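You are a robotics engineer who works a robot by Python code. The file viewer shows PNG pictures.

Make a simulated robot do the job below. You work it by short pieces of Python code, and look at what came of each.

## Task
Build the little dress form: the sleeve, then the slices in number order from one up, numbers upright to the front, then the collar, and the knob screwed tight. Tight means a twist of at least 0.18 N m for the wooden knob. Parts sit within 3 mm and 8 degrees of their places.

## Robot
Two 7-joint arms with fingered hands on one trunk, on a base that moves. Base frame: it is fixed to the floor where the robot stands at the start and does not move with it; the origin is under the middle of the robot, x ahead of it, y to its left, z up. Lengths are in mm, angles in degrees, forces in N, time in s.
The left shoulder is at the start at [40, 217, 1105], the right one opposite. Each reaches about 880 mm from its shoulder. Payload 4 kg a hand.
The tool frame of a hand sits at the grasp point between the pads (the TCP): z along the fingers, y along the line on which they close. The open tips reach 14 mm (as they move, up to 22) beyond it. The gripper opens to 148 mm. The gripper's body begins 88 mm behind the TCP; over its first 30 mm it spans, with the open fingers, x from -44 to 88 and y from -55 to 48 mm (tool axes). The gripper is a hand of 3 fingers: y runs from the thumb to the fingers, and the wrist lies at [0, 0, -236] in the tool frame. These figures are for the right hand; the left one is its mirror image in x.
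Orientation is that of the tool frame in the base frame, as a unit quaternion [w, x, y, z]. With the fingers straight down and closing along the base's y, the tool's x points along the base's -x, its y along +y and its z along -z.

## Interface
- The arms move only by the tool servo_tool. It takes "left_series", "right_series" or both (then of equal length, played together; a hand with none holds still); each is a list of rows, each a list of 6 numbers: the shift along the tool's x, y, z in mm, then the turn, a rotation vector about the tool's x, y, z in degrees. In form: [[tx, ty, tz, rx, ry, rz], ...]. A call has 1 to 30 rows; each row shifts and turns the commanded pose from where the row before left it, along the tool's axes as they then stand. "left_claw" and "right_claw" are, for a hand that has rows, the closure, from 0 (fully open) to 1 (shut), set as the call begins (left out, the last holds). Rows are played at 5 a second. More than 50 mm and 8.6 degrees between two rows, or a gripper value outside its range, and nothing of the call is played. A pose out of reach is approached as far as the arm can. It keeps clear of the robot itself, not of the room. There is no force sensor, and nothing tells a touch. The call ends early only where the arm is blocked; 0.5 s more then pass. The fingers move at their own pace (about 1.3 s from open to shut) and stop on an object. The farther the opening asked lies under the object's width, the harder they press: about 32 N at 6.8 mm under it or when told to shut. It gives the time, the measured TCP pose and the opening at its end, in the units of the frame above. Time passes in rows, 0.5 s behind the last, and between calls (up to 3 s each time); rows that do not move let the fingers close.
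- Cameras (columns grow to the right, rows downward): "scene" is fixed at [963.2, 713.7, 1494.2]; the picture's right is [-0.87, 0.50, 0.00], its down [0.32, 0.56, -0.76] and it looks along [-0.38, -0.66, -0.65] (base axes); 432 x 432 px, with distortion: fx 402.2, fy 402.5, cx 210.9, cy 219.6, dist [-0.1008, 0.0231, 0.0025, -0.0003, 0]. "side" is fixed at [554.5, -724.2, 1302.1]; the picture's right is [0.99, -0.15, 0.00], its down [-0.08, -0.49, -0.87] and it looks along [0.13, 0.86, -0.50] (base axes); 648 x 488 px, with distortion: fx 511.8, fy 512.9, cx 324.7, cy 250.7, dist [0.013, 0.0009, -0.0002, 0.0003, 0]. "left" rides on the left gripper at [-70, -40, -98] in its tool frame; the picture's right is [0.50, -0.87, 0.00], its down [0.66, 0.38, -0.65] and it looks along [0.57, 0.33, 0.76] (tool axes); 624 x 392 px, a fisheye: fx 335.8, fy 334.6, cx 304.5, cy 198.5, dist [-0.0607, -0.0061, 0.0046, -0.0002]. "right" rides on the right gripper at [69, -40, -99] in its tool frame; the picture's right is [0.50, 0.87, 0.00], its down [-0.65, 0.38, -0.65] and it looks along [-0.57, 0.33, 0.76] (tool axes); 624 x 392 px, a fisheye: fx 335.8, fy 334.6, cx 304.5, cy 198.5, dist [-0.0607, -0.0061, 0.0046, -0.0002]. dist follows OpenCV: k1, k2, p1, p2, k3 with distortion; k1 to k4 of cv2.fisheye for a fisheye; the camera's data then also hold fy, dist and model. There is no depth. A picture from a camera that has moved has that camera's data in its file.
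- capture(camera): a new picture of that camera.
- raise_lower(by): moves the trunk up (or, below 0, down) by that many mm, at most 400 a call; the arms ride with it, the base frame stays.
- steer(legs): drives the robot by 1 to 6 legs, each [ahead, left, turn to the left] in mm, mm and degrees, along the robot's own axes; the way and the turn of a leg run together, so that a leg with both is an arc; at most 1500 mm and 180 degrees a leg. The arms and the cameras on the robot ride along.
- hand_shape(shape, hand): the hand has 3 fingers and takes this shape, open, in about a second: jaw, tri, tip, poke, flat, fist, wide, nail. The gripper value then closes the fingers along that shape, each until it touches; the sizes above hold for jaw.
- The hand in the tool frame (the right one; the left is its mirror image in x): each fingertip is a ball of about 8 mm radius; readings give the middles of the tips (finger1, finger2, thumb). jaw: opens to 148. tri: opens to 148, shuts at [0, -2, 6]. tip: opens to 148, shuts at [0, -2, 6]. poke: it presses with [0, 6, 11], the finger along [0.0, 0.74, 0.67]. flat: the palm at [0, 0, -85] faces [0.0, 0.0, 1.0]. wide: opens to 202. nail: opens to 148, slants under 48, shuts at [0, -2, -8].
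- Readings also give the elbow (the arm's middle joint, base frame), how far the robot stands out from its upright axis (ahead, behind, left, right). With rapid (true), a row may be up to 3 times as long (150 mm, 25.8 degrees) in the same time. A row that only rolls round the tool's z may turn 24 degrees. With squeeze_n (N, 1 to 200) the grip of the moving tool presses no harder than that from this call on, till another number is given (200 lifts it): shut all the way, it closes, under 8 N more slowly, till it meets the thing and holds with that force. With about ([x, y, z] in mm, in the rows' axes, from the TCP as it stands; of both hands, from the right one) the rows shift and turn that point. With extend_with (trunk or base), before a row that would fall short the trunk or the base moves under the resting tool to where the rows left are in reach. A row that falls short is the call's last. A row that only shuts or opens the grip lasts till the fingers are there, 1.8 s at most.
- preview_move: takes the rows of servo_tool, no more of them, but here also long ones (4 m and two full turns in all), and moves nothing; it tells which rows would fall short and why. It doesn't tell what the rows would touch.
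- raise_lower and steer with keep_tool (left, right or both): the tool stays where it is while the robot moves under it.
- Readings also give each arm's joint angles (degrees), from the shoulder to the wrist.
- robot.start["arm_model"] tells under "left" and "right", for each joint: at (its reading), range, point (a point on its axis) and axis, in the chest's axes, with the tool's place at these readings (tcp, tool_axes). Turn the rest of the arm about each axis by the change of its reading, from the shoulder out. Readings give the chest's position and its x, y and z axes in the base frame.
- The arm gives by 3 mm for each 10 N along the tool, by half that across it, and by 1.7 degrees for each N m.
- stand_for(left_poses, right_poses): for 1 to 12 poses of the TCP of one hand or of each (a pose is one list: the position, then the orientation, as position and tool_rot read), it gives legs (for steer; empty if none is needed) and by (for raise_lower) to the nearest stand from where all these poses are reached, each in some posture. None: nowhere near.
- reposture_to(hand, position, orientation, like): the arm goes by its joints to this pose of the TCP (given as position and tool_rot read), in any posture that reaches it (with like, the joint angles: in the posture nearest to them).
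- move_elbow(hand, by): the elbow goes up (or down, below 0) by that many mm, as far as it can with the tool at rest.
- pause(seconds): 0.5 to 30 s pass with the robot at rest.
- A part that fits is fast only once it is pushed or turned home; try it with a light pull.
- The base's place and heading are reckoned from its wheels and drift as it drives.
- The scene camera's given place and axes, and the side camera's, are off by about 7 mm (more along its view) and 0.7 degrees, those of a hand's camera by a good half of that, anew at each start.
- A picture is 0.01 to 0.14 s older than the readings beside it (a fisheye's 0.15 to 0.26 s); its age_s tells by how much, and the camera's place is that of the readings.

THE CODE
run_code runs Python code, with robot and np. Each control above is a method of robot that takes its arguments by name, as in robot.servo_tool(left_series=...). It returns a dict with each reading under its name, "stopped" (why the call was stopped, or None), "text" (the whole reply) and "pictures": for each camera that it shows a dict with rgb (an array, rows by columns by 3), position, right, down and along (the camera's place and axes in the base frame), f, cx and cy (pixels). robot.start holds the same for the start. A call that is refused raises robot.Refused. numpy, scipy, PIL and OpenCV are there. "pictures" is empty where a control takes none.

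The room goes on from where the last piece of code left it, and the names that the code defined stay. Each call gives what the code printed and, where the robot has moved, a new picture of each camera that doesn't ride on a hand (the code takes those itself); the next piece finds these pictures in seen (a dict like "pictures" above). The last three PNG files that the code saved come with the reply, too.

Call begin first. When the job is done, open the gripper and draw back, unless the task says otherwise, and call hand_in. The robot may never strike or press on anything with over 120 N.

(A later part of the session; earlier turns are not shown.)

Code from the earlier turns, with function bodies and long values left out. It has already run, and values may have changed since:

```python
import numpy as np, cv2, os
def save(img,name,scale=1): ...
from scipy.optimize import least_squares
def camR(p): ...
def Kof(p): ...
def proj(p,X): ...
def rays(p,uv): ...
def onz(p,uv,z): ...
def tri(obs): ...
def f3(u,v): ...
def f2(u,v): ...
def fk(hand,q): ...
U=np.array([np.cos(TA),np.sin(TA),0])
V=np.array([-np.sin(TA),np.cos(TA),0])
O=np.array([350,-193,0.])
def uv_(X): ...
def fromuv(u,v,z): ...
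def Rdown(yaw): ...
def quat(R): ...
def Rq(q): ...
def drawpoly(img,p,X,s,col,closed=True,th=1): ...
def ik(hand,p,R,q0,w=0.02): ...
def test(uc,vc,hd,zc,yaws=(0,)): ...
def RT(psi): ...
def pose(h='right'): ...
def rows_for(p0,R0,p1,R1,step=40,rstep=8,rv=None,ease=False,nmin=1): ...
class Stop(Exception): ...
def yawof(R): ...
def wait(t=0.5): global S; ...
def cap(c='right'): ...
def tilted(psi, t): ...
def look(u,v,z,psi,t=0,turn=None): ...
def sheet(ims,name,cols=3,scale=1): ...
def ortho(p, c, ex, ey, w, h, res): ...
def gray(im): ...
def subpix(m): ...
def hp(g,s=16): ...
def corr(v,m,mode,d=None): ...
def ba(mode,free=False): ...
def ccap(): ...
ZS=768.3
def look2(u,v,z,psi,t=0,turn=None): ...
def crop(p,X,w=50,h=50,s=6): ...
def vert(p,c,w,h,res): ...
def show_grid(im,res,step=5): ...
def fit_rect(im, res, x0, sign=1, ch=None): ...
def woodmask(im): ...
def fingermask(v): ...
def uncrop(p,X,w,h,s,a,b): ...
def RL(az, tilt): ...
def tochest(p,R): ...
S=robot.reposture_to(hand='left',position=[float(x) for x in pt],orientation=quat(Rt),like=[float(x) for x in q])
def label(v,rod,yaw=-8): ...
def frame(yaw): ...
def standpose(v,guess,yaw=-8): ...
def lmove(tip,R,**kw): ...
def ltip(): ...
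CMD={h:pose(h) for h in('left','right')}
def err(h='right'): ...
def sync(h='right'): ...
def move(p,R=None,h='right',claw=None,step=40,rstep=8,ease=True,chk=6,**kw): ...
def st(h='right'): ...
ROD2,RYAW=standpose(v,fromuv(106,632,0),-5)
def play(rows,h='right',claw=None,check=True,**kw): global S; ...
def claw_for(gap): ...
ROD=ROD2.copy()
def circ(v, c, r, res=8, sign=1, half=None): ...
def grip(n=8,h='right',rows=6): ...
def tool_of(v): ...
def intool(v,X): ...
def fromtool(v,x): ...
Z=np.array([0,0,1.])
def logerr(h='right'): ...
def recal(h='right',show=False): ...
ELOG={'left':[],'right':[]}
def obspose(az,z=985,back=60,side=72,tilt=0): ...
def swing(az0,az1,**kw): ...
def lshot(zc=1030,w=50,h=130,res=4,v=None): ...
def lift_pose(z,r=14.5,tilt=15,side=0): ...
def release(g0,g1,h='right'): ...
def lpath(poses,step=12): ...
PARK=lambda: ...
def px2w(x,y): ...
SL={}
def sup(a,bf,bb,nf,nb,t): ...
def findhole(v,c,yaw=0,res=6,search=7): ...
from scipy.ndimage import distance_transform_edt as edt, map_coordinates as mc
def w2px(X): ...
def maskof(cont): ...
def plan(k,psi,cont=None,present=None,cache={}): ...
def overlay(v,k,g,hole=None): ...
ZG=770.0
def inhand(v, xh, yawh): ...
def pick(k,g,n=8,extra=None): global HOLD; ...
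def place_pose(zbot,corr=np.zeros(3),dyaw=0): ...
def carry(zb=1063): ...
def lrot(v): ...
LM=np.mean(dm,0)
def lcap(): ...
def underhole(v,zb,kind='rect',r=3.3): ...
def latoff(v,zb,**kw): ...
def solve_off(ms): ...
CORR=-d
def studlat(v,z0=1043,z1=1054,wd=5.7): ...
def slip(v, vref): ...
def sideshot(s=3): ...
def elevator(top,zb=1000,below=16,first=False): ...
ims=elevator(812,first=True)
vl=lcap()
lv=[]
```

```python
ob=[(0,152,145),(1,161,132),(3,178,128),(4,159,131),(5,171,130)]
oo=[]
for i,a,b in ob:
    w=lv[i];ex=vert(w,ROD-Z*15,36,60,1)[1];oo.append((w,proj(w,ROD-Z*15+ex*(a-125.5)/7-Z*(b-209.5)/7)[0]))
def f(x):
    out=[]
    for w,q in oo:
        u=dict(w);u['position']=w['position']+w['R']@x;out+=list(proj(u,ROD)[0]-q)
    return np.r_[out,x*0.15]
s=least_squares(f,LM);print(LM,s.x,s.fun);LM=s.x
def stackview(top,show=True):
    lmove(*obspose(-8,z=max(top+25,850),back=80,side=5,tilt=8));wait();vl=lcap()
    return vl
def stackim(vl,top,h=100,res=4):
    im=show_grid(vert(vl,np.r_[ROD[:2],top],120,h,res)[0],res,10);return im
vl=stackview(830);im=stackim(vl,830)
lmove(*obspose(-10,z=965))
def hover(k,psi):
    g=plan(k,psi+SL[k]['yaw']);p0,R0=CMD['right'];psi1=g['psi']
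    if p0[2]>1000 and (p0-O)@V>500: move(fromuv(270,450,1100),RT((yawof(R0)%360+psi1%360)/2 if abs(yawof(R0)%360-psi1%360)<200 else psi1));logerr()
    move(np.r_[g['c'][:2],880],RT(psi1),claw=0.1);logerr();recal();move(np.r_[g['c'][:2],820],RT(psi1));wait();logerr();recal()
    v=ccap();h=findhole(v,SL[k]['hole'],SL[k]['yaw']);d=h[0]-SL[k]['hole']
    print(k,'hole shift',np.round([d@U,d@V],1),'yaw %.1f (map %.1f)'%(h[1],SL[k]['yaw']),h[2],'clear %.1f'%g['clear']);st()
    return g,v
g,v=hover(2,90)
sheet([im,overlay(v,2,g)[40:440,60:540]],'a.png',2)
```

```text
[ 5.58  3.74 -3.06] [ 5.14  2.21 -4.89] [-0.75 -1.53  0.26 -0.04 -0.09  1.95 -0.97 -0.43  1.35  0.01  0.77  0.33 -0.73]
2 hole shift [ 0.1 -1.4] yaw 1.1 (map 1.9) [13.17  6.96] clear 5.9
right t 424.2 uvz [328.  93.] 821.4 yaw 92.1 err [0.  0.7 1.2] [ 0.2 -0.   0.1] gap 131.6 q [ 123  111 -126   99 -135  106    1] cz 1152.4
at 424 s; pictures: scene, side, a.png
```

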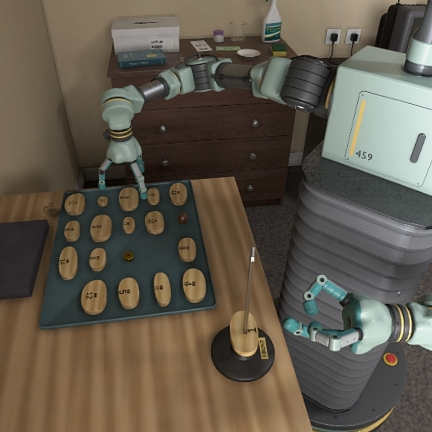

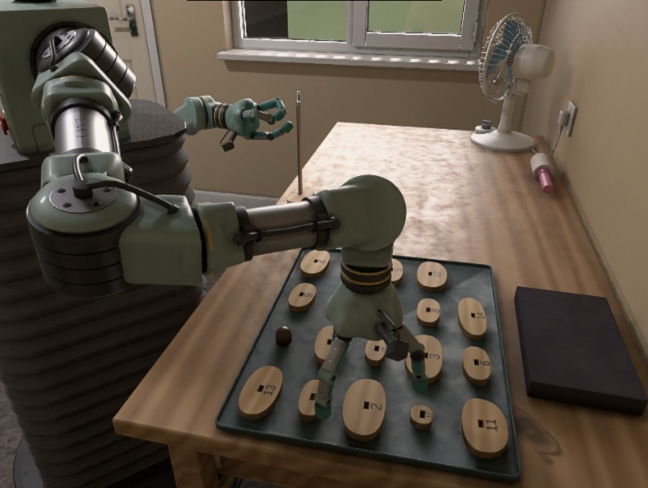

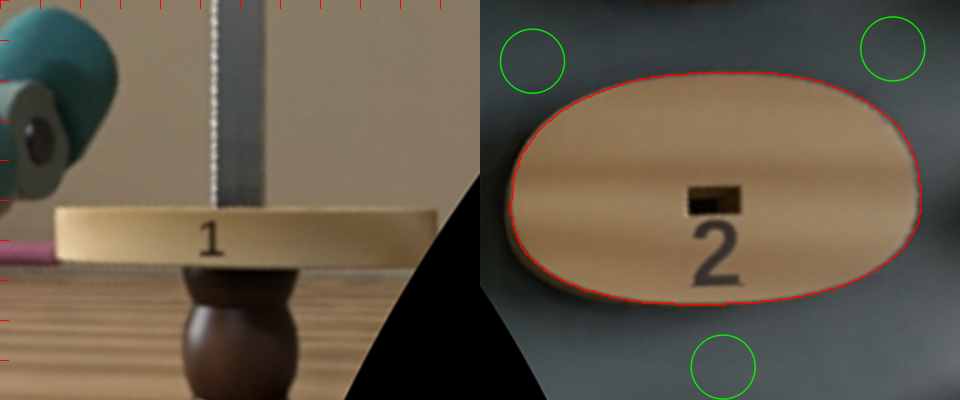

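```python
def align(zb=1063,**kw):
    global CORR
    CORR=np.zeros(3)
    wait();vA=lcap();mA=latoff(vA,zb,**kw)
    play(swing(-10,-58,z=965),'left');wait();mB=latoff(lcap(),zb,**kw);ms=[mA,mB]
    if not(mA['ok'] and mB['ok']):
        sheet([m['im'] for m in ms],'a.png',4);raise Stop('bad measurement')
    d=solve_off([mA,mB]);f1,f2_=frame(RYAW)
    if np.linalg.norm(d)>5: sheet([m['im'] for m in ms],'a.png',4);raise Stop('large offset')
    for it in range(3):
        if abs(d@f1)<0.25 and abs(d@f2_)<0.5:break
        CORR=CORR-d;move(*place_pose(zb,CORR),ease=False);wait();mB=latoff(lcap(),zb,**kw)
        if it==0:ms.append(mB)
        d=f1*mB['off']/(f1@mB['ex'])
    play(swing(-58,-10,z=965),'left');wait();mA=latoff(lcap(),zb,**kw);ms.append(mA);logerr('left');recal('left')
    d=solve_off([mA,mB])
    if not(mA['ok'] and mB['ok']) or abs(d@f1)>0.8 or abs(d@f2_)>1.5:
        sheet([m['im'] for m in ms],'a.png',4);raise Stop('not aligned')
    CORR=CORR-d*0.7
    return ms
def thread(zs=((1052,1.5),(1040,3),(1030,2),(1015,3))):
    vref=ccap()
    for zb,stp in zs:
        move(*place_pose(zb,CORR),step=stp,ease=False);wait();v=ccap();sl=slip(v,vref);print('  z',zb,'slip',sl,'err',np.round(err()[0],1))
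        if np.hypot(*sl[:2])>1.2 or sl[2]<0.7:
            sheet([v['rgb'],lcap()['rgb']],'a.png',2);raise Stop('slip')
TOP=828.
vs=pick(2,g);carry();ms=align();thread()
sheet([m['im'] for m in ms]+[lshot(1025,70,78,4,lcap())[:315]],'a.png',5)
```

```text
right t 429.0 uvz [329.  94.] 770.2 yaw 92.1 err [0.7 1.3 0.2] [ 0.2 -0.   0.1] gap 82.4 q [ 124  110 -136   96 -130   93    7] cz 1150.1
 tips [[41.1, 24.8, 6.0], [-42.5, 25.8, 6.2], [0.3, -50.4, 5.6]]
grip 67.1 [[33.5, 20.5, 6.2], [-33.1, 19.0, 6.2], [-0.2, -44.4, 6.4]]
 before [  2.87 -10.86   2.31] [13.14  7.  ] gripped [  3.71 -13.17   2.3 ] -88.0 [13.23  7.03] lifted [  3.75 -13.32   2.3 ] -87.6 [13.27  7.03] gap 67.1
right t 447.8 uvz [116. 631.] 1078.6 yaw -97.8 err [ 0.6 -0.   0.3] [ 0.2 -0.  -0.1] gap 67.2 q [ 112   28  -91  101 -109  118  -93] cz 1150.2
  stud 0.41 w 6.1 | hole 0.48 yaw -4.5 wh [12.46  6.43] ncc 0.90 | off 0.07
  stud 0.11 w 6.1 | hole 0.07 yaw -4.3 wh [12.98  6.97] ncc 0.87 | off -0.04
  hole minus stud: across 0.11 along -0.08
  stud -0.21 w 6.1 | hole -0.45 yaw -6.0 wh [12.4   6.73] ncc 0.90 | off -0.24
  hole minus stud: across -0.13 along 0.26
  z 1052 slip [0.15 0.03 1.  ] err [ 0.5  0.2 -0.1]
  z 1040 slip [ 0.11 -0.01  1.  ] err [-1.4 -0.5  0.7]
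  z 1030 slip [0.13 0.03 0.99] err [0.4 0.1 0.2]
  z 1015 slip [0.12 0.02 0.99] err [0.2 0.3 0.4]
at 463 s; pictures: scene, side, a.png
```

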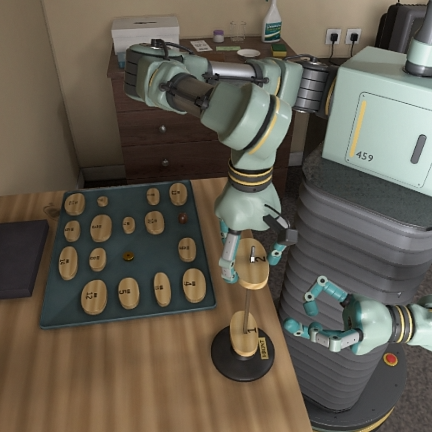

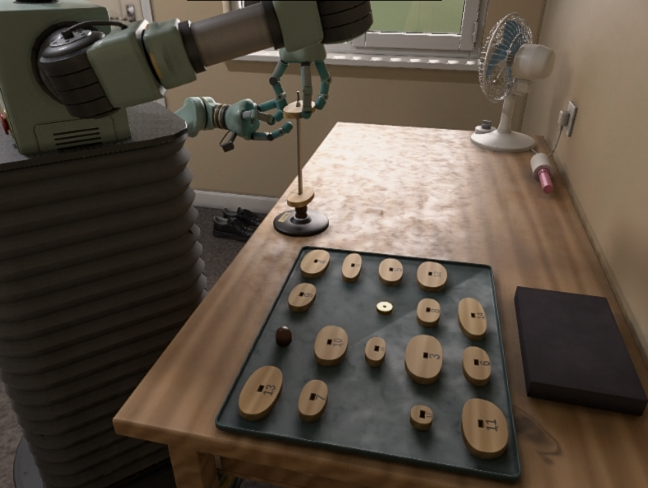

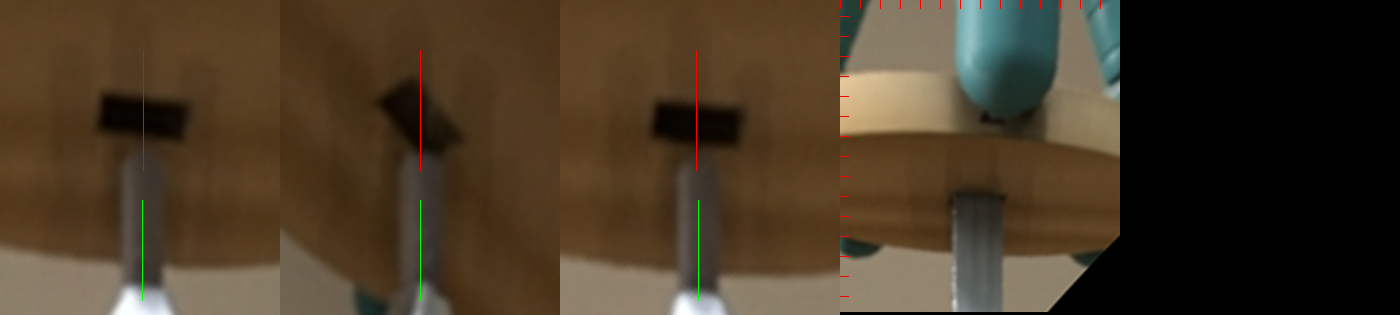

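```python
def after(k,nxt,psi,ims):
    global TOP,g
    TOP+=13.05
    vl=stackview(TOP);im=stackim(vl,TOP-20,110,3.5);lmove(*obspose(-10,z=965))
    out=[m[60:,:] for m in ims[1:3]]
    H=480;pad=lambda m:cv2.copyMakeBorder(m[:H],0,max(0,H-m.shape[0]),0,0,cv2.BORDER_CONSTANT)
    out.append(im)
    if nxt:
        g,v=hover(nxt,psi);out.append(overlay(v,nxt,g)[:,40:560])
    save(np.hstack([pad(m) for m in out]),'a.png',0.85);print('expected top',TOP)
ims=elevator(TOP);after(2,3,90,ims)
```

```text
left t 469.5 uvz [ 83. 638.] 981.2 yaw -95.6 err [ 0.6 -0.3 -0.5] [ 0.2  0.3 -0.1] gap 0.2 q [ 14   6 -33 135  43 -67  16] cz 1151.4
left t 479.8 uvz [ 81. 638.] 848.1 yaw -95.2 err [-1.1 -0.  -0.2] [-0.2 -0.1 -0.2] gap 0.2 q [  7  12 -37 122  38 -52   6] cz 1150.4
3 hole shift [ 0.6 -1.1] yaw -0.7 (map -0.2) [12.91  6.89] clear 3.2
right t 497.3 uvz [403. 215.] 820.4 yaw 89.9 err [-0.6  0.7  0.4] [ 0.3 -0.1  0.1] gap 133.5 q [  80   86  -97   86 -115   87   21] cz 1151.5
expected top 841.05
at 497 s; pictures: scene, side, a.png
```

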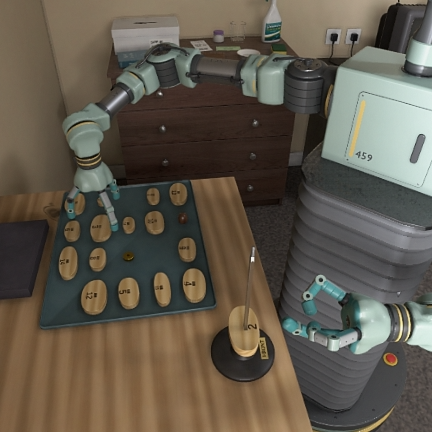

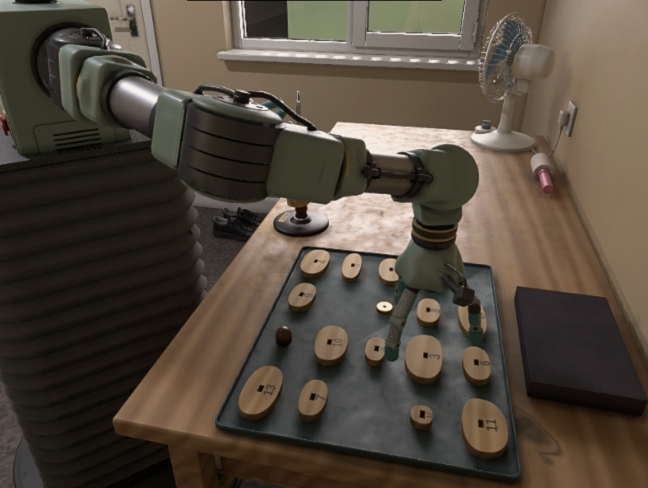

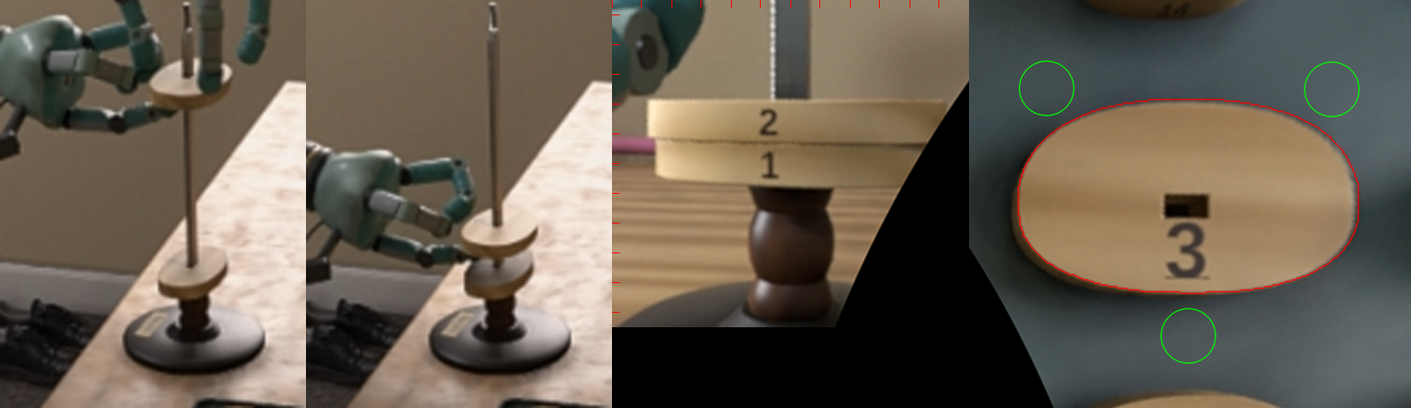

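```python
TOP=841.7
vs=pick(3,g);carry();ms=align();thread();ims=elevator(TOP);after(3,4,90,ims);print(g)
```

```text
right t 502.1 uvz [403. 214.] 769.2 yaw 89.9 err [ 0.   0.4 -0.8] [ 0.3 -0.1  0.1] gap 80.6 q [  74   83  -99   83 -110   76   24] cz 1151.5
 tips [[42.0, 23.5, 6.0], [-42.2, 24.7, 6.1], [-0.1, -48.4, 6.4]]
grip 66.2 [[33.0, 18.7, 6.0], [-33.1, 18.9, 4.5], [0.3, -42.9, 6.3]]
 before [  2.06 -10.63   2.18] [13.12  6.97] gripped [  2.39 -12.46   2.18] -88.8 [13.26  7.04] lifted [  2.55 -12.58   2.18] -88.4 [13.17  7.05] gap 66.1
right t 521.1 uvz [113. 634.] 1077.2 yaw -97.0 err [-1.8  1.1 -1. ] [-0.1 -0.2  0.1] gap 67.6 q [ 109   28  -87  101 -113  122  -95] cz 1155.3
  stud 0.42 w 5.9 | hole 1.02 yaw -6.2 wh [12.69  6.46] ncc 0.91 | off 0.61
  stud 0.20 w 6.1 | hole 0.68 yaw -6.6 wh [13.25  6.92] ncc 0.88 | off 0.48
  hole minus stud: across -0.18 along -0.59
  stud 0.01 w 5.9 | hole 0.65 yaw -4.8 wh [12.96  6.98] ncc 0.88 | off 0.64
  stud -0.08 w 6.1 | hole -0.10 yaw -4.2 wh [13.22  6.82] ncc 0.85 | off -0.02
  stud 0.09 w 6.0 | hole 0.37 yaw -4.8 wh [12.46  6.51] ncc 0.90 | off 0.28
  hole minus stud: across 0.24 along -0.31
  z 1052 slip [0.   0.01 1.  ] err [-1.4 -1.1  0.5]
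  z 1040 slip [-0.01  0.02  1.  ] err [-2.  -0.1 -1.7]
  z 1030 slip [-0.01  0.05  0.99] err [-0.1 -1.2 -0.6]
  z 1015 slip [-0.01  0.04  0.99] err [-1.5 -1.1  0. ]
left t 544.1 uvz [ 83. 638.] 981.0 yaw -92.8 err [ 0.9 -0.3 -0.7] [-0.3 -0.1  0.1] gap 0.2 q [ 13   6 -32 134  43 -65  14] cz 1155.7
left t 554.4 uvz [ 83. 639.] 863.1 yaw -95.8 err [0.7 0.6 1.1] [ 0.1 -0.1  0.1] gap 0.2 q [  8  10 -36 124  39 -56   7] cz 1153.8
4 hole shift [0.2 0.3] yaw -2.2 (map 1.2) [13.1   6.87] clear 1.8
right t 571.8 uvz [174. 448.] 820.3 yaw 91.3 err [-0.4 -0.2  0.2] [ 0.1 -0.1  0.1] gap 133.4 q [  58   59  -70  127 -145  114   71] cz 1153.9
expected top 854.75
{'c': array([678.08, 159.2 , 768.3 ]), 'r': np.float64(42.65767988911292), 'mis': array([27.74, 35.3 ,  1.39]), 'clear': np.float64(1.7958797188164564), 'extra': np.float64(3.0), 'own': np.float64(1.996806013393524), 'oth': np.float64(1.7958797188164564), 'psi': np.float64(91.20434582535633)}
at 572 s; pictures: scene, side, a.png
```

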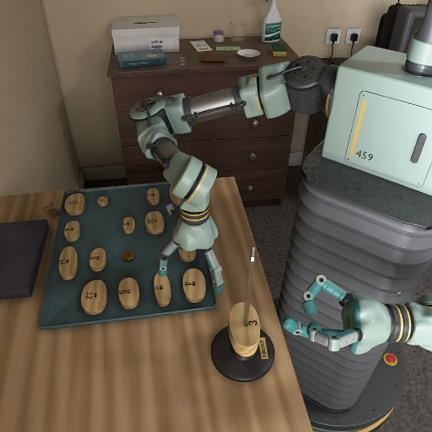

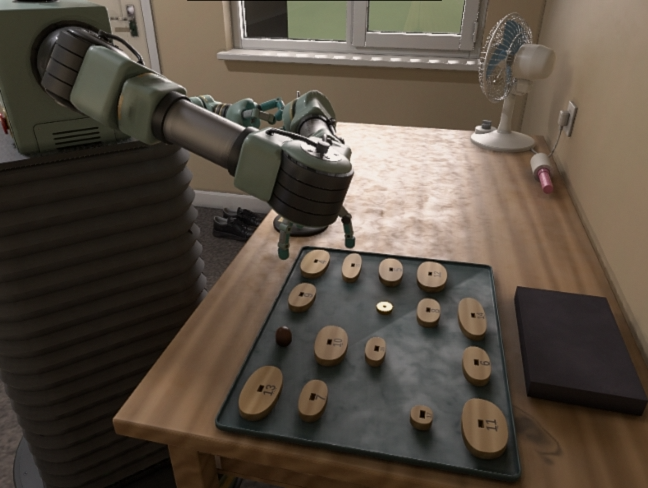

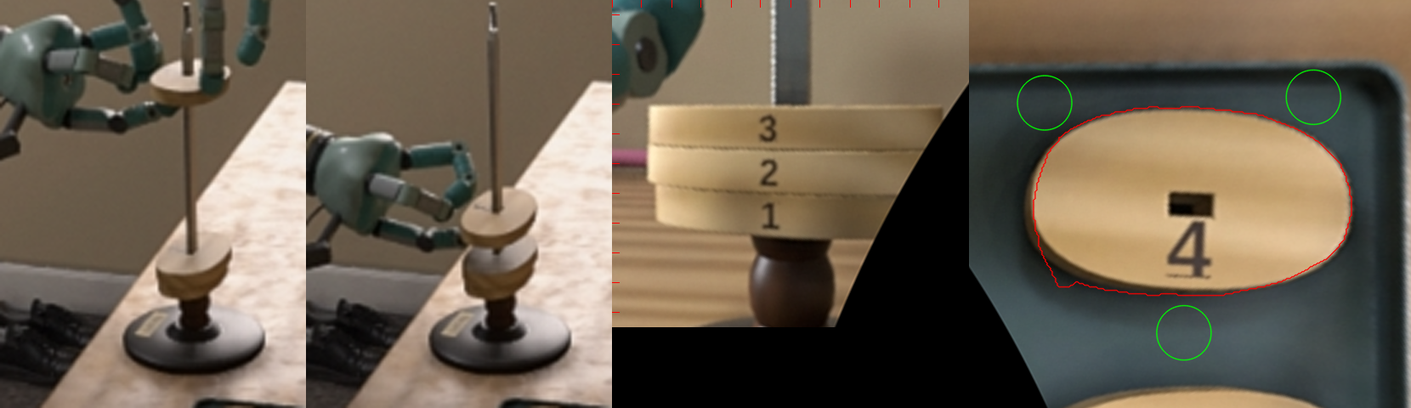

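```python
def recontour(k,v,guess=None):
    h=findhole(v,SL[k]['hole'] if guess is None else guess,SL[k]['yaw'],search=12 if k in(13,14,15) else 7);h=findhole(v,h[0],h[1]);c=h[0];res=4
    g=cv2.GaussianBlur(ortho(v,c,V,U,140,100,res).astype(np.float32)@np.array([.8,.4,-.2],np.float32),(0,0),1.2)
    W=SL[k]['cont']-c;ang=np.arctan2(W@U,W@V);rad=np.hypot(W@U,W@V);E=[]
    for t in np.linspace(-np.pi,np.pi,120,endpoint=False):
        r0=rad[np.argmin(abs((ang-t+np.pi)%(2*np.pi)-np.pi))];rr=r0+np.linspace(-6,4,61)
        val=mc(g,[rr*np.sin(t)*res+199.5,rr*np.cos(t)*res+279.5],order=1);i=np.argmin(np.gradient(val));E.append([rr[i]*np.cos(t),rr[i]*np.sin(t)])
    E=np.array(E)
    def f(x):
        a=np.radians(x[0]);Q=E@np.array([[np.cos(a),-np.sin(a)],[np.sin(a),np.cos(a)]])
        return np.r_[np.hypot(*Q.T)-sup(x[1],x[2],x[3],x[4],x[5],np.arctan2(Q[:,1],Q[:,0])),(x[4]-2.35)*5,(x[5]-2.3)*5]
    s=least_squares(f,np.r_[-h[1],SL[k]['par'][:3],2.35,2.3],loss='cauchy',f_scale=.3);x=s.x
    t=np.linspace(0,2*np.pi,200,endpoint=False);r_=sup(*x[1:],t);e1,e2=frame(-x[0])
    SL[k].update(hole=c,yaw=-x[0],par=x[1:],cont=c+np.outer(r_*np.cos(t),e2)+np.outer(r_*np.sin(t),e1))
    print('refit',k,'yaw %.1f hole yaw %.1f'%(-x[0],h[1]),x[1:],'med res %.2f'%np.median(abs(s.fun)))
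def bestplan(k,psi,span=(0,-2,2,-4,4,-6,6)):
    gs=[plan(k,psi+SL[k]['yaw']+d) for d in span]
    g=max(gs,key=lambda g:min(g['clear'],3)-0.05*abs(g['psi']-psi-SL[k]['yaw']));print('plan psi %.1f r %.1f extra %.1f own %.1f oth %.1f'%(g['psi'],g['r'],g['extra'],g['own'],g['oth']),g['mis']);return g
def st(h='right'):
    p,R=pose(h);e,ea=err(h);print(h,'t',S['t'],'uvz',uv_(p),p[2],'yaw %.1f'%yawof(R) if h=='right' else '','err',np.round(e,1),'gap',S[h+'_finger_gap'],'q',np.round(S[h+'_joint angles']).astype(int),'elbow z %.0f'%S[h+'_elbow'][2])
v=ccap();recontour(4,v);g=bestplan(4,90);st()
save(overlay(v,4,g),'a.png')
```

```text
refit 4 yaw -2.5 hole yaw -2.7 [46.85 24.78 27.75  2.36  2.38] med res 0.08
plan psi 91.5 r 41.3 extra 3.0 own 1.9 oth 1.7 [30.26 36.71  1.46]
right t 571.8 uvz [174. 448.] 820.3 yaw 91.3 err [-0.4 -0.2  0.2] gap 133.4 q [  58   59  -70  127 -145  114   71] elbow z 1051
at 572 s; pictures: a.png
```

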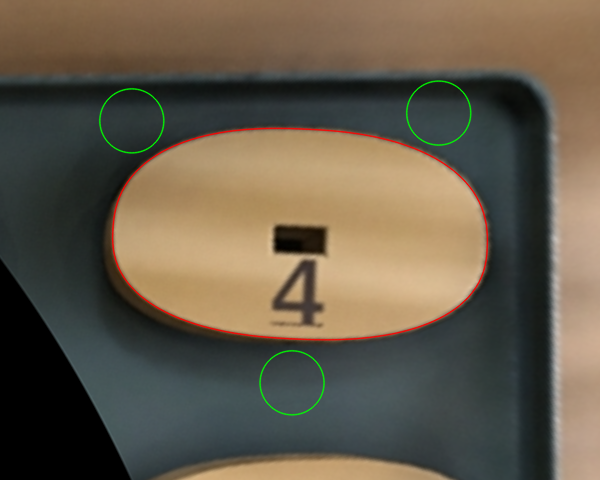

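```python
def pick(k,g,n=8,extra=None,zg=None):
    global HOLD
    ex=min(g['extra'],5) if extra is None else extra;gap=2*(g['r']+ex-8);R=RT(g['psi']);zg=zg or ZG
    move(np.r_[g['c'][:2],795],R,claw=claw_for(gap),step=10);play([[0]*6]*3,claw=claw_for(gap));logerr();recal()
    move(np.r_[g['c'][:2],779],R,step=5);logerr();recal()
    move(np.r_[g['c'][:2],zg],R,step=2,ease=False);st();print(' tips',S['right_fingertips'])
    va=ccap();ha=findhole(va,SL[k]['hole'],SL[k]['yaw'])
    if min(t[2] for t in S['right_fingertips'])<3.3 or err()[0][2]>2.5:
        save(va['rgb'],'a.png',1.5);raise Stop('finger may have landed on something')
    grip(n);v0=ccap()
    h0=findhole(v0,ha[0],ha[1]);x0=intool(v0,h0[0]);x0,y0,wh0,e,_=inhand(v0,x0,h0[1]-g['psi'])
    move(np.r_[g['c'][:2],790],R,step=4);move(np.r_[g['c'][:2],830],R,step=12);wait();v1=ccap();logerr()
    x1,y1,wh1,e,w=inhand(v1,x0,y0)
    print(' before',intool(va,ha[0]),ha[2],'gripped',x0,round(y0,1),wh0,'lifted',x1,round(y1,1),wh1,'gap',S['right_finger_gap'])
    HOLD=dict(k=k,x=x1,yaw=(y1+y0)/2,gap=S['right_finger_gap'],r=g['r'],patch=12 if k<14 else 7)
    if np.linalg.norm(x1-x0)>1.5 or abs(y1-y0)>2 or abs(wh1[0]-13.2)>.7 or abs(wh1[1]-7)>.8:
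        sheet([w['rgb'][40:330,90:530] for w in (va,v0,v1)],'a.png',3,1.1);raise Stop('in-hand check')
    return va,v0,v1
def hover(k,psi):
    g=plan(k,psi+SL[k]['yaw']);p0,R0=CMD['right'];psi1=g['psi']
    if p0[2]>1000 and (p0-O)@V>500:
        psi0=yawof(R0)%360;move(fromuv(270,450,1100),RT((psi0+psi1)/2));logerr()
    move(np.r_[g['c'][:2],880],RT(psi1),claw=0.1);logerr();recal();move(np.r_[g['c'][:2],820],RT(psi1));wait();logerr();recal()
    v=ccap();old=SL[k]['hole'].copy();recontour(k,v);d=SL[k]['hole']-old;print(' hole shift',np.round([d@U,d@V],1));st()
    return bestplan(k,psi),v
vs=pick(4,g);carry();ms=align();thread();ims=elevator(TOP);after(4,5,90,ims)
```

```text
right t 577.5 uvz [174. 449.] 769.0 yaw 91.3 err [ 0.3  0.1 -1. ] gap 72.1 q [  52   58  -72  123 -149  108   72] elbow z 1026
 tips [[37.8, 21.9, 5.9], [-38.7, 21.7, 6.4], [-0.5, -44.0, 6.2]]
grip 61.5 [[30.9, 18.1, 5.7], [-29.7, 17.5, 5.3], [0.3, -41.4, 6.2]]
 before [ 0.01 -9.47  1.65] [12.99  6.86] gripped [ -3.78 -11.18   2.06] -97.8 [13.12  7.03] lifted [ -4.03 -11.58   2.06] -98.1 [13.11  7.04] gap 61.6
right t 596.3 uvz [115. 640.] 1077.5 yaw -87.6 err [ 0.7 -0.9 -0.6] gap 61.1 q [ 110   27  -88   99 -112  120 -105] elbow z 1270
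  stud -0.78 w 6.1 | hole 0.15 yaw -6.3 wh [12.47  6.51] ncc 0.91 | off 0.92
  stud -0.74 w 6.0 | hole -1.47 yaw -6.8 wh [13.44  6.91] ncc 0.79 | off -0.74
  hole minus stud: across 1.70 along -1.15
  stud -0.40 w 6.1 | hole -0.21 yaw -6.6 wh [13.54  6.85] ncc 0.85 | off 0.19
  stud -0.02 w 6.2 | hole -0.49 yaw -7.1 wh [12.24  6.66] ncc 0.90 | off -0.47
  hole minus stud: across -0.62 along 0.56
  z 1052 slip [-0.    0.01  1.  ] err [-0.3 -0.3  1.4]
  z 1040 slip [-0.    0.01  1.  ] err [ 0.2 -0.6 -0.8]
  z 1030 slip [0.   0.02 1.  ] err [ 1.  -0.9  1.9]
  z 1015 slip [0.02 0.05 0.99] err [-0.  -0.3  1.5]
left t 618.4 uvz [ 82. 639.] 981.2  err [-0.8  0.6 -0.5] gap 0.2 q [ 13   6 -32 134  43 -66  14] elbow z 804
left t 629.1 uvz [ 82. 640.] 876.5  err [-0.   1.   1.4] gap 0.2 q [  8  10 -35 126  40 -60   9] elbow z 800
refit 5 yaw 4.5 hole yaw 4.8 [41.5  22.72 23.64  2.33  2.33] med res 0.06
 hole shift [ 0.9 -0.5]
right t 646.2 uvz [328. 453.] 818.7 yaw 95.1 err [-0.1  0.1 -1.1] gap 131.6 q [  65   59  -72   95 -137  106   41] elbow z 1074
plan psi 94.5 r 37.8 extra 5.0 own 3.7 oth 3.6 [38.   33.51  1.26]
expected top 867.8
at 646 s; pictures: scene, side, a.png
```

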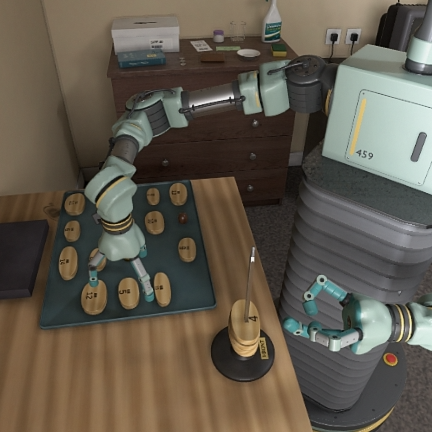

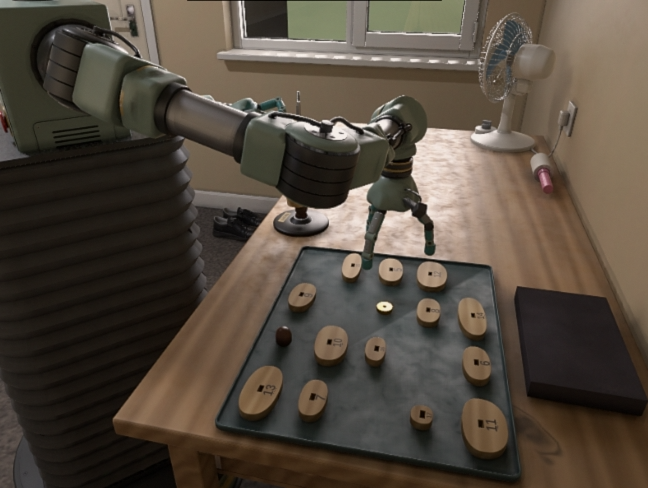

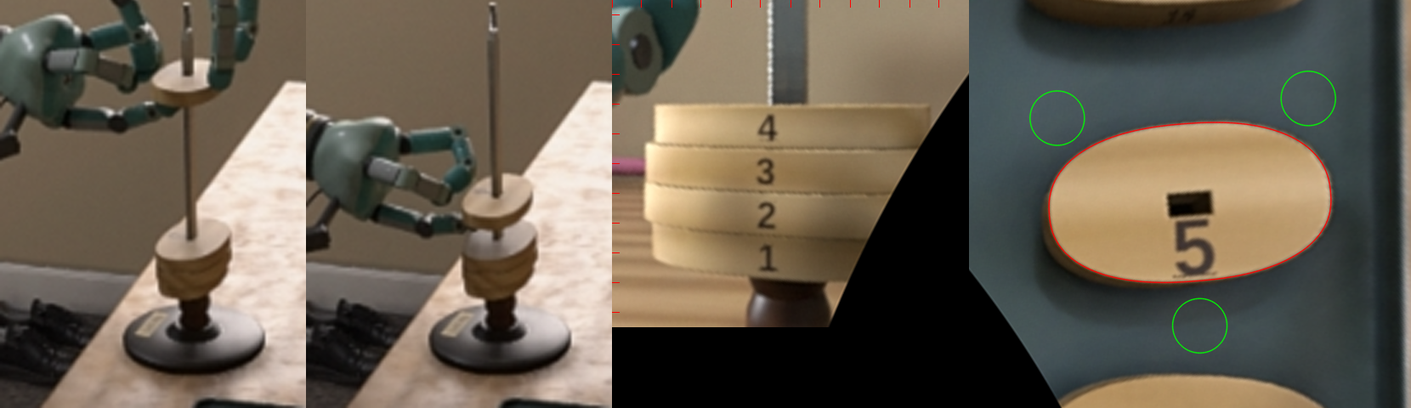

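```python
vs=pick(5,g);carry();ms=align();thread();ims=elevator(TOP);after(5,6,90,ims)
```

```text
right t 651.9 uvz [329. 449.] 770.3 yaw 94.5 err [ 0.1 -2.9  0.3] gap 69.9 q [  59   57  -71   92 -137  100   43] elbow z 1052
 tips [[36.6, 20.8, 6.4], [-37.1, 21.3, 6.5], [-0.2, -42.8, 5.6]]
grip 54.6 [[26.2, 16.5, 5.3], [-29.5, 17.7, 5.1], [0.6, -38.0, 5.3]]
 before [-0.72 -6.89  2.28] [13.21  6.98] gripped [ 1.26 -8.16  1.58] -87.0 [13.32  7.03] lifted [ 1.17 -8.53  1.58] -88.3 [13.45  7.03] gap 54.2
right t 669.5 uvz [110. 635.] 1076.3 yaw -97.8 err [-1.3  0.5 -1.3] gap 54.2 q [ 108   28  -86  101 -114  123  -94] elbow z 1262
  stud -1.20 w 6.1 | hole -0.73 yaw -7.9 wh [12.46  6.73] ncc 0.89 | off 0.46
  stud -0.60 w 6.1 | hole -0.66 yaw -7.1 wh [13.21  7.14] ncc 0.84 | off -0.07
  hole minus stud: across 0.44 along -0.53
  stud -0.34 w 6.0 | hole -0.39 yaw -9.1 wh [13.26  7.1 ] ncc 0.82 | off -0.05
  stud 0.66 w 5.8 | hole 1.07 yaw -7.8 wh [12.61  6.54] ncc 0.89 | off 0.41
  hole minus stud: across 0.38 along -0.46
  z 1052 slip [-0. -0.  1.] err [ 0.3 -0.3 -0.3]
  z 1040 slip [-0.   -0.03  1.  ] err [-0.2 -0.7  0.6]
  z 1030 slip [-0.   -0.04  1.  ] err [ 1.3 -0.9 -0.9]
  z 1015 slip [-0.02 -0.1   0.99] err [-0.3 -0.7  0.4]
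left t 691.4 uvz [ 82. 639.] 982.6  err [-0.7  0.4  0.9] gap 0.2 q [ 13   6 -33 134  42 -66  14] elbow z 807
left t 701.3 uvz [ 82. 639.] 889.4  err [-0.4  0.1  1.3] gap 0.2 q [  9   9 -35 127  40 -63  11] elbow z 801
refit 6 yaw 2.4 hole yaw 2.4 [36.66 20.76 19.7   2.36  2.35] med res 0.06
 hole shift [ 0.4 -1.4]
right t 718.9 uvz [483. 218.] 819.8 yaw 94.7 err [-0.3  0.9 -0.1] gap 133.0 q [  72   73  -83   58 -116   93   -2] elbow z 1116
plan psi 92.4 r 34.3 extra 2.5 own 1.5 oth -0.4 [35.85 34.22  2.38]
expected top 880.8499999999999
at 719 s; pictures: scene, side, a.png
```

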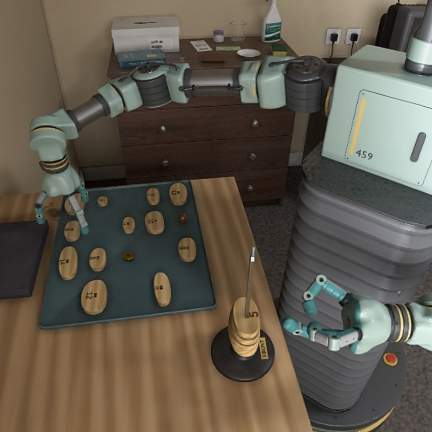

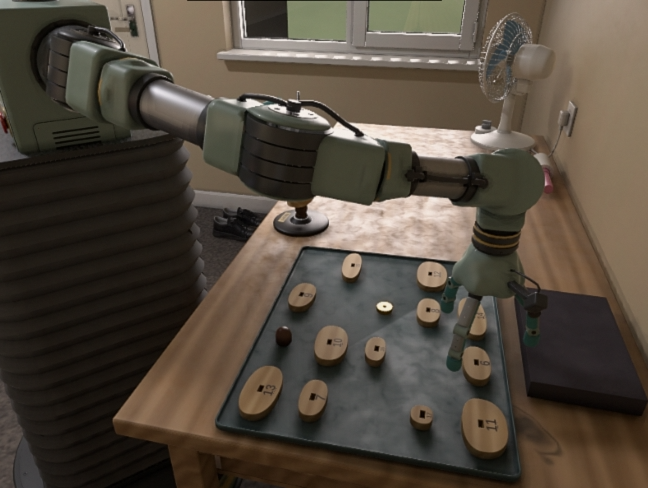

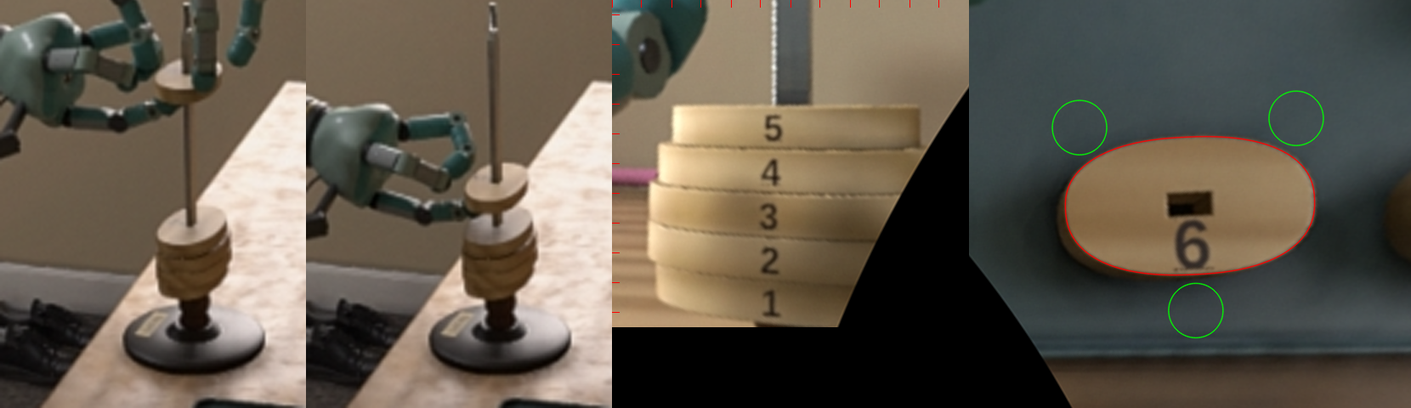

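```python
TC=fromuv(337.3,273.5,ZS);e1,e2=frame(0.7)
rim=np.ones((840,1080),np.uint8);cv2.fillPoly(rim,[np.round(w2px([TC+e1*a*193+e2*b*245 for a,b in((-1,-1),(-1,1),(1,1),(1,-1))])).astype(np.int32)],0)
drim=edt(1-rim)/2+0.6
g=bestplan(6,90)
_carry=carry
def carry(zb=1063):
    global RYAW
    _carry(zb)
    try:
        v=ccap();c,y,wh,e=label(v,ROD,RYAW);f1,f2_=frame(y);r=c+f1*41.9+f2_*0.4-ROD
        print(' label yaw %.1f'%y,wh,'stand offset',np.round([r@U,r@V],1))
    except Exception as ex: print('label?',ex)
vs=pick(6,g);carry();ms=align();thread();ims=elevator(TOP);after(6,7,90,ims)
```

```text
plan psi 92.4 r 34.3 extra 3.0 own 1.9 oth 2.1 [35.85 34.22  2.38]
right t 724.6 uvz [485. 215.] 769.9 yaw 92.7 err [ 0.8 -0.1 -0.1] gap 58.5 q [  64   70  -82   52 -112   85   -1] elbow z 1090
 tips [[32.3, 18.6, 6.0], [-32.0, 19.0, 5.6], [0.2, -36.7, 6.2]]
grip 47.2 [[23.9, 15.2, 5.3], [-23.1, 14.9, 3.8], [-1.0, -34.4, 6.0]]
 before [ 2.25 -4.91  1.83] [13.19  6.95] gripped [-1.77 -7.48  1.93] -94.0 [13.25  7.16] lifted [-1.32 -7.66  1.93] -92.6 [13.12  7.13] gap 48.0
right t 742.0 uvz [111. 637.] 1079.2 yaw -92.3 err [ 0.  -0.6  1.3] gap 48.6 q [ 108   27  -85  100 -115  124 -100] elbow z 1261
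 label yaw -0.1 [49.47 12.51] stand offset [23.2 -3.5]
  stud 0.58 w 5.5 | hole 0.81 yaw -4.6 wh [12.43  6.31] ncc 0.90 | off 0.22
  stud 0.08 w 6.1 | hole -0.34 yaw -4.3 wh [13.44  6.75] ncc 0.84 | off -0.42
  hole minus stud: across 0.73 along -0.32
  stud 0.40 w 6.1 | hole -0.15 yaw -4.1 wh [13.28  6.72] ncc 0.87 | off -0.55
  stud 0.21 w 6.1 | hole 0.66 yaw -4.4 wh [13.22  6.64] ncc 0.88 | off 0.45
  stud 0.31 w 6.1 | hole 0.64 yaw -2.4 wh [13.2  6.8] ncc 0.87 | off 0.33
  stud 0.11 w 5.5 | hole 0.52 yaw -2.7 wh [12.5   6.28] ncc 0.90 | off 0.40
  hole minus stud: across -0.13 along -0.39
  z 1052 slip [ 0. -0.  1.] err [ 0.6 -0.4  1.1]
  z 1040 slip [ 0.01 -0.    1.  ] err [-0.4 -1.6 -0.1]
  z 1030 slip [-0.    0.07  1.  ] err [ 0.2 -0.9  0.2]
  z 1015 slip [0.07 0.05 0.99] err [ 0.7  0.2 -0.4]
left t 765.1 uvz [ 82. 639.] 981.0  err [-0.8  0.4 -0.7] gap 0.2 q [ 13   6 -32 134  43 -66  14] elbow z 807
left t 774.5 uvz [ 81. 641.] 902.2  err [-1.2  2.1  1. ] gap 0.2 q [ 10   8 -35 129  42 -66  12] elbow z 803
refit 7 yaw 0.5 hole yaw 0.5 [33.84 19.8  17.7   2.33  2.34] med res 0.07
 hole shift [-0.3  0. ]
right t 791.7 uvz [258.  93.] 820.3 yaw 91.1 err [-0.4  0.3  0.3] gap 133.1 q [ 103  117 -116  114 -130   96   15] elbow z 1116
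plan psi 90.5 r 32.4 extra 8.5 own 6.6 oth 13.9 [33.93 32.95  0.49]
expected top 893.8999999999999
at 792 s; pictures: scene, side, a.png
```

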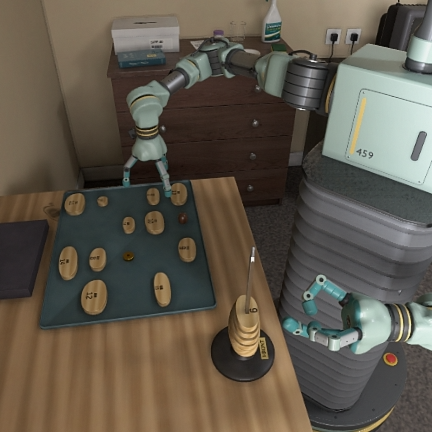

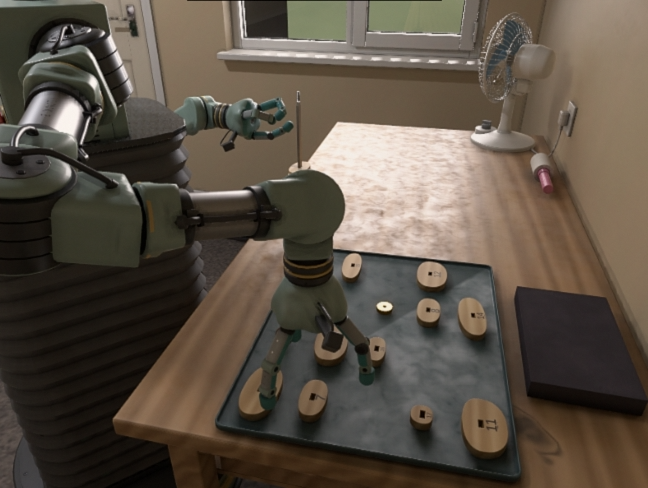

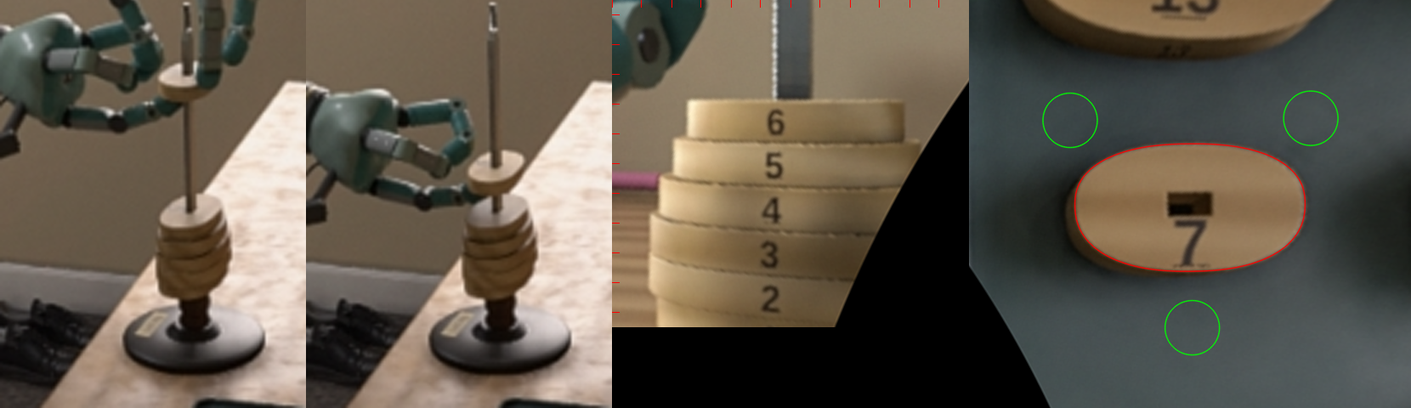

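```python
carry=_carry
def align(zb=1063,yawfix=True,**kw):
    global CORR
    CORR=np.zeros(3)
    wait();mA=latoff(lcap(),zb,**kw)
    play(swing(-10,-58,z=965),'left');wait();mB=latoff(lcap(),zb,**kw);ms=[mA,mB]
    if not(mA['ok'] and mB['ok']):
        sheet([m['im'] for m in ms],'a.png',4);raise Stop('bad measurement')
    d=solve_off([mA,mB]);f1,f2_=frame(RYAW);dy=(mA['yaw']+mB['yaw'])/2-RYAW
    if np.linalg.norm(d)>5 or abs(dy)>6: sheet([m['im'] for m in ms],'a.png',4);raise Stop('large offset')
    turn=yawfix and abs(dy)>1.2
    if turn:HOLD['yaw']+=dy*.8
    for it in range(3):
        if abs(d@f1)<0.3 and abs(d@f2_)<0.6 and not turn:break
        turn=False;CORR=CORR-d*(1 if it==0 else .7);move(*place_pose(zb,CORR),ease=False);wait();mB=latoff(lcap(),zb,**kw)
        if it==0:ms.append(mB)
        d=f1*mB['off']/(f1@mB['ex'])*.8
    play(swing(-58,-10,z=965),'left');wait();mA=latoff(lcap(),zb,**kw);ms.append(mA);logerr('left');recal('left')
    d=solve_off([mA,mB]);dy=(mA['yaw']+mB['yaw'])/2-RYAW
    if not(mA['ok'] and mB['ok']) or abs(d@f1)>0.9 or abs(d@f2_)>1.5 or abs(dy)>3.5:
        sheet([m['im'] for m in ms],'a.png',4);raise Stop('not aligned')
    CORR=CORR-d*0.7
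    if yawfix and abs(dy)>1.2:HOLD['yaw']+=dy*.7
    return ms
vs=pick(7,g);carry();ms=align();thread();ims=elevator(TOP);after(7,8,90,ims)
```

```text
right t 797.3 uvz [257.  94.] 769.7 yaw 90.5 err [-0.6  1.4 -0.3] gap 59.7 q [ 108  116 -128  110 -131   86   19] elbow z 1097
 tips [[32.2, 18.2, 6.1], [-32.4, 19.0, 6.5], [-0.7, -38.4, 5.5]]
grip 45.3 [[24.4, 13.8, 4.1], [-23.6, 13.2, 4.8], [0.2, -30.4, 6.1]]
 before [ 2.58 -5.23  1.62] [12.91  6.88] gripped [-0.08 -6.46  1.42] -92.1 [13.22  7.1 ] lifted [-0.11 -6.39  1.42] -91.5 [13.18  7.05] gap 45.3
right t 816.6 uvz [109. 638.] 1076.1 yaw -93.6 err [-0.4  1.4 -1.3] gap 45.3 q [ 106   27  -81  100 -120  129 -101] elbow z 1242
  stud 0.98 w 5.0 | hole 0.32 yaw -4.8 wh [12.68  6.49] ncc 0.90 | off -0.66
  stud -6.21 w 6.4 | hole 0.68 yaw -3.6 wh [13.43  6.96] ncc 0.80 | off 6.89
  hole minus stud: across -9.71 along 1.91
Traceback (most recent call last):
  File "code60", line 26, in <module>
    vs=pick(7,g);carry();ms=align();thread();ims=elevator(TOP);after(7,8,90,ims)
                            ~~~~~^^
  File "code60", line 11, in align
    if np.linalg.norm(d)>5 or abs(dy)>6: sheet([m['im'] for m in ms],'a.png',4);raise Stop('large offset')
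                                                                                ^^^^^^^^^^^^^^^^^^^^^^^^^^
Stop: large offset
at 820 s; pictures: scene, side, a.png
```

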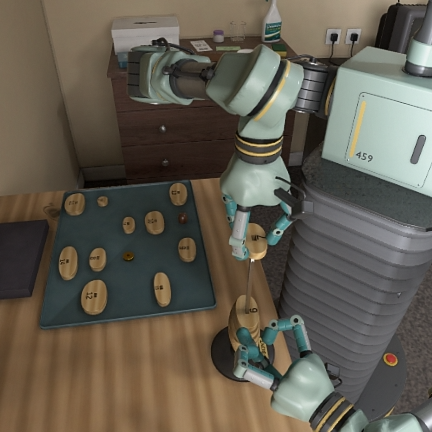

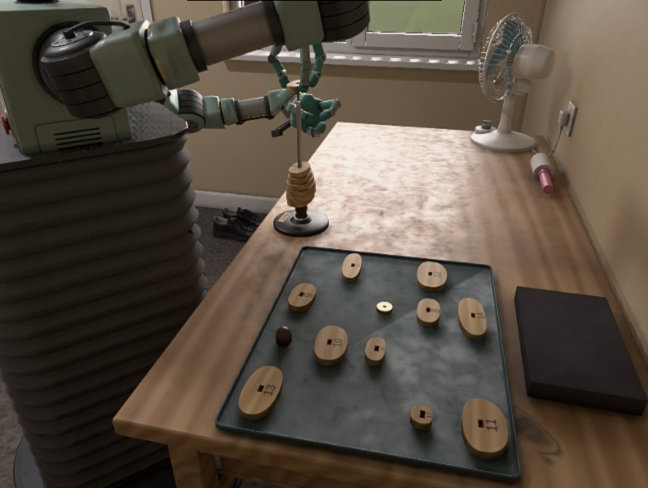

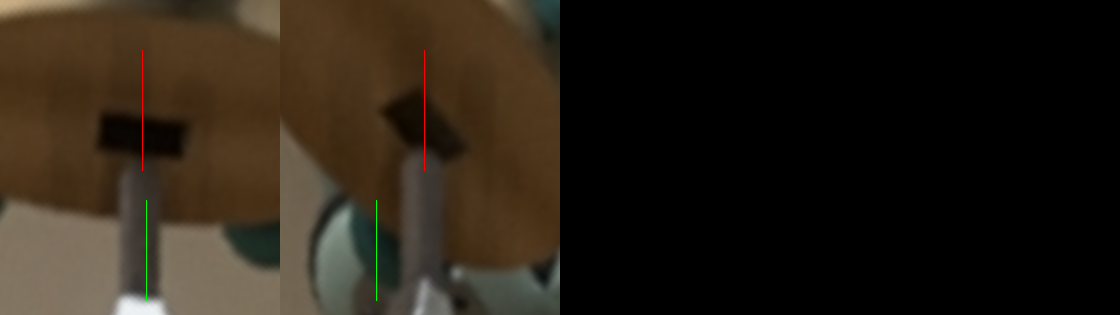

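```python
def studlat(v,z0=1041,z1=1054,wd=5.9):
    res=10;im,ex=vert(v,np.r_[ROD[:2],(z0+z1)/2],16,z1-z0,res)
    g=cv2.GaussianBlur(np.log(im.astype(np.float32)+15),(0,0),1.5);gx=np.gradient(g,axis=1)
    ch=gx-gx.mean(2,keepdims=True);mag=np.sqrt((gx**2).sum(2)+6*(ch**2).sum(2))
    mag=mag/(mag.mean(1,keepdims=True)+0.01);d=np.percentile(mag,40,axis=0)
    best=None
    for w_ in range(int(wd*res)-4,int(wd*res)+4):
        s=np.sqrt(d[:-w_]*d[w_:]);i=np.argmax(s)
        if best is None or s[i]>best[0]:best=(s[i],i,w_)
    _,i,w_=best
    ce=lambda j:(np.arange(j-4,j+5)*d[j-4:j+5]**2).sum()/(d[j-4:j+5]**2).sum()
    a,b=ce(max(i,4)),ce(min(i+w_,len(d)-5))
    return ((a+b)/2-(len(d)-1)/2)/res,(b-a)/res,ex
move(*place_pose(1065),ease=False);wait();m=latoff(lcap(),1064)
play(swing(-58,-10,z=965),'left');wait();m2=latoff(lcap(),1064);solve_off([m,m2])
sheet([m['im'],m2['im']],'a.png',2)
```

```text
stud 0.47 w 6.2 | hole 0.94 yaw -5.0 wh [13.31  7.06] ncc 0.87 | off 0.47
  stud 1.00 w 5.5 | hole 2.02 yaw -4.8 wh [12.71  6.84] ncc 0.91 | off 1.02
  hole minus stud: across 0.15 along -1.04
at 824 s; pictures: scene, side, a.png
```

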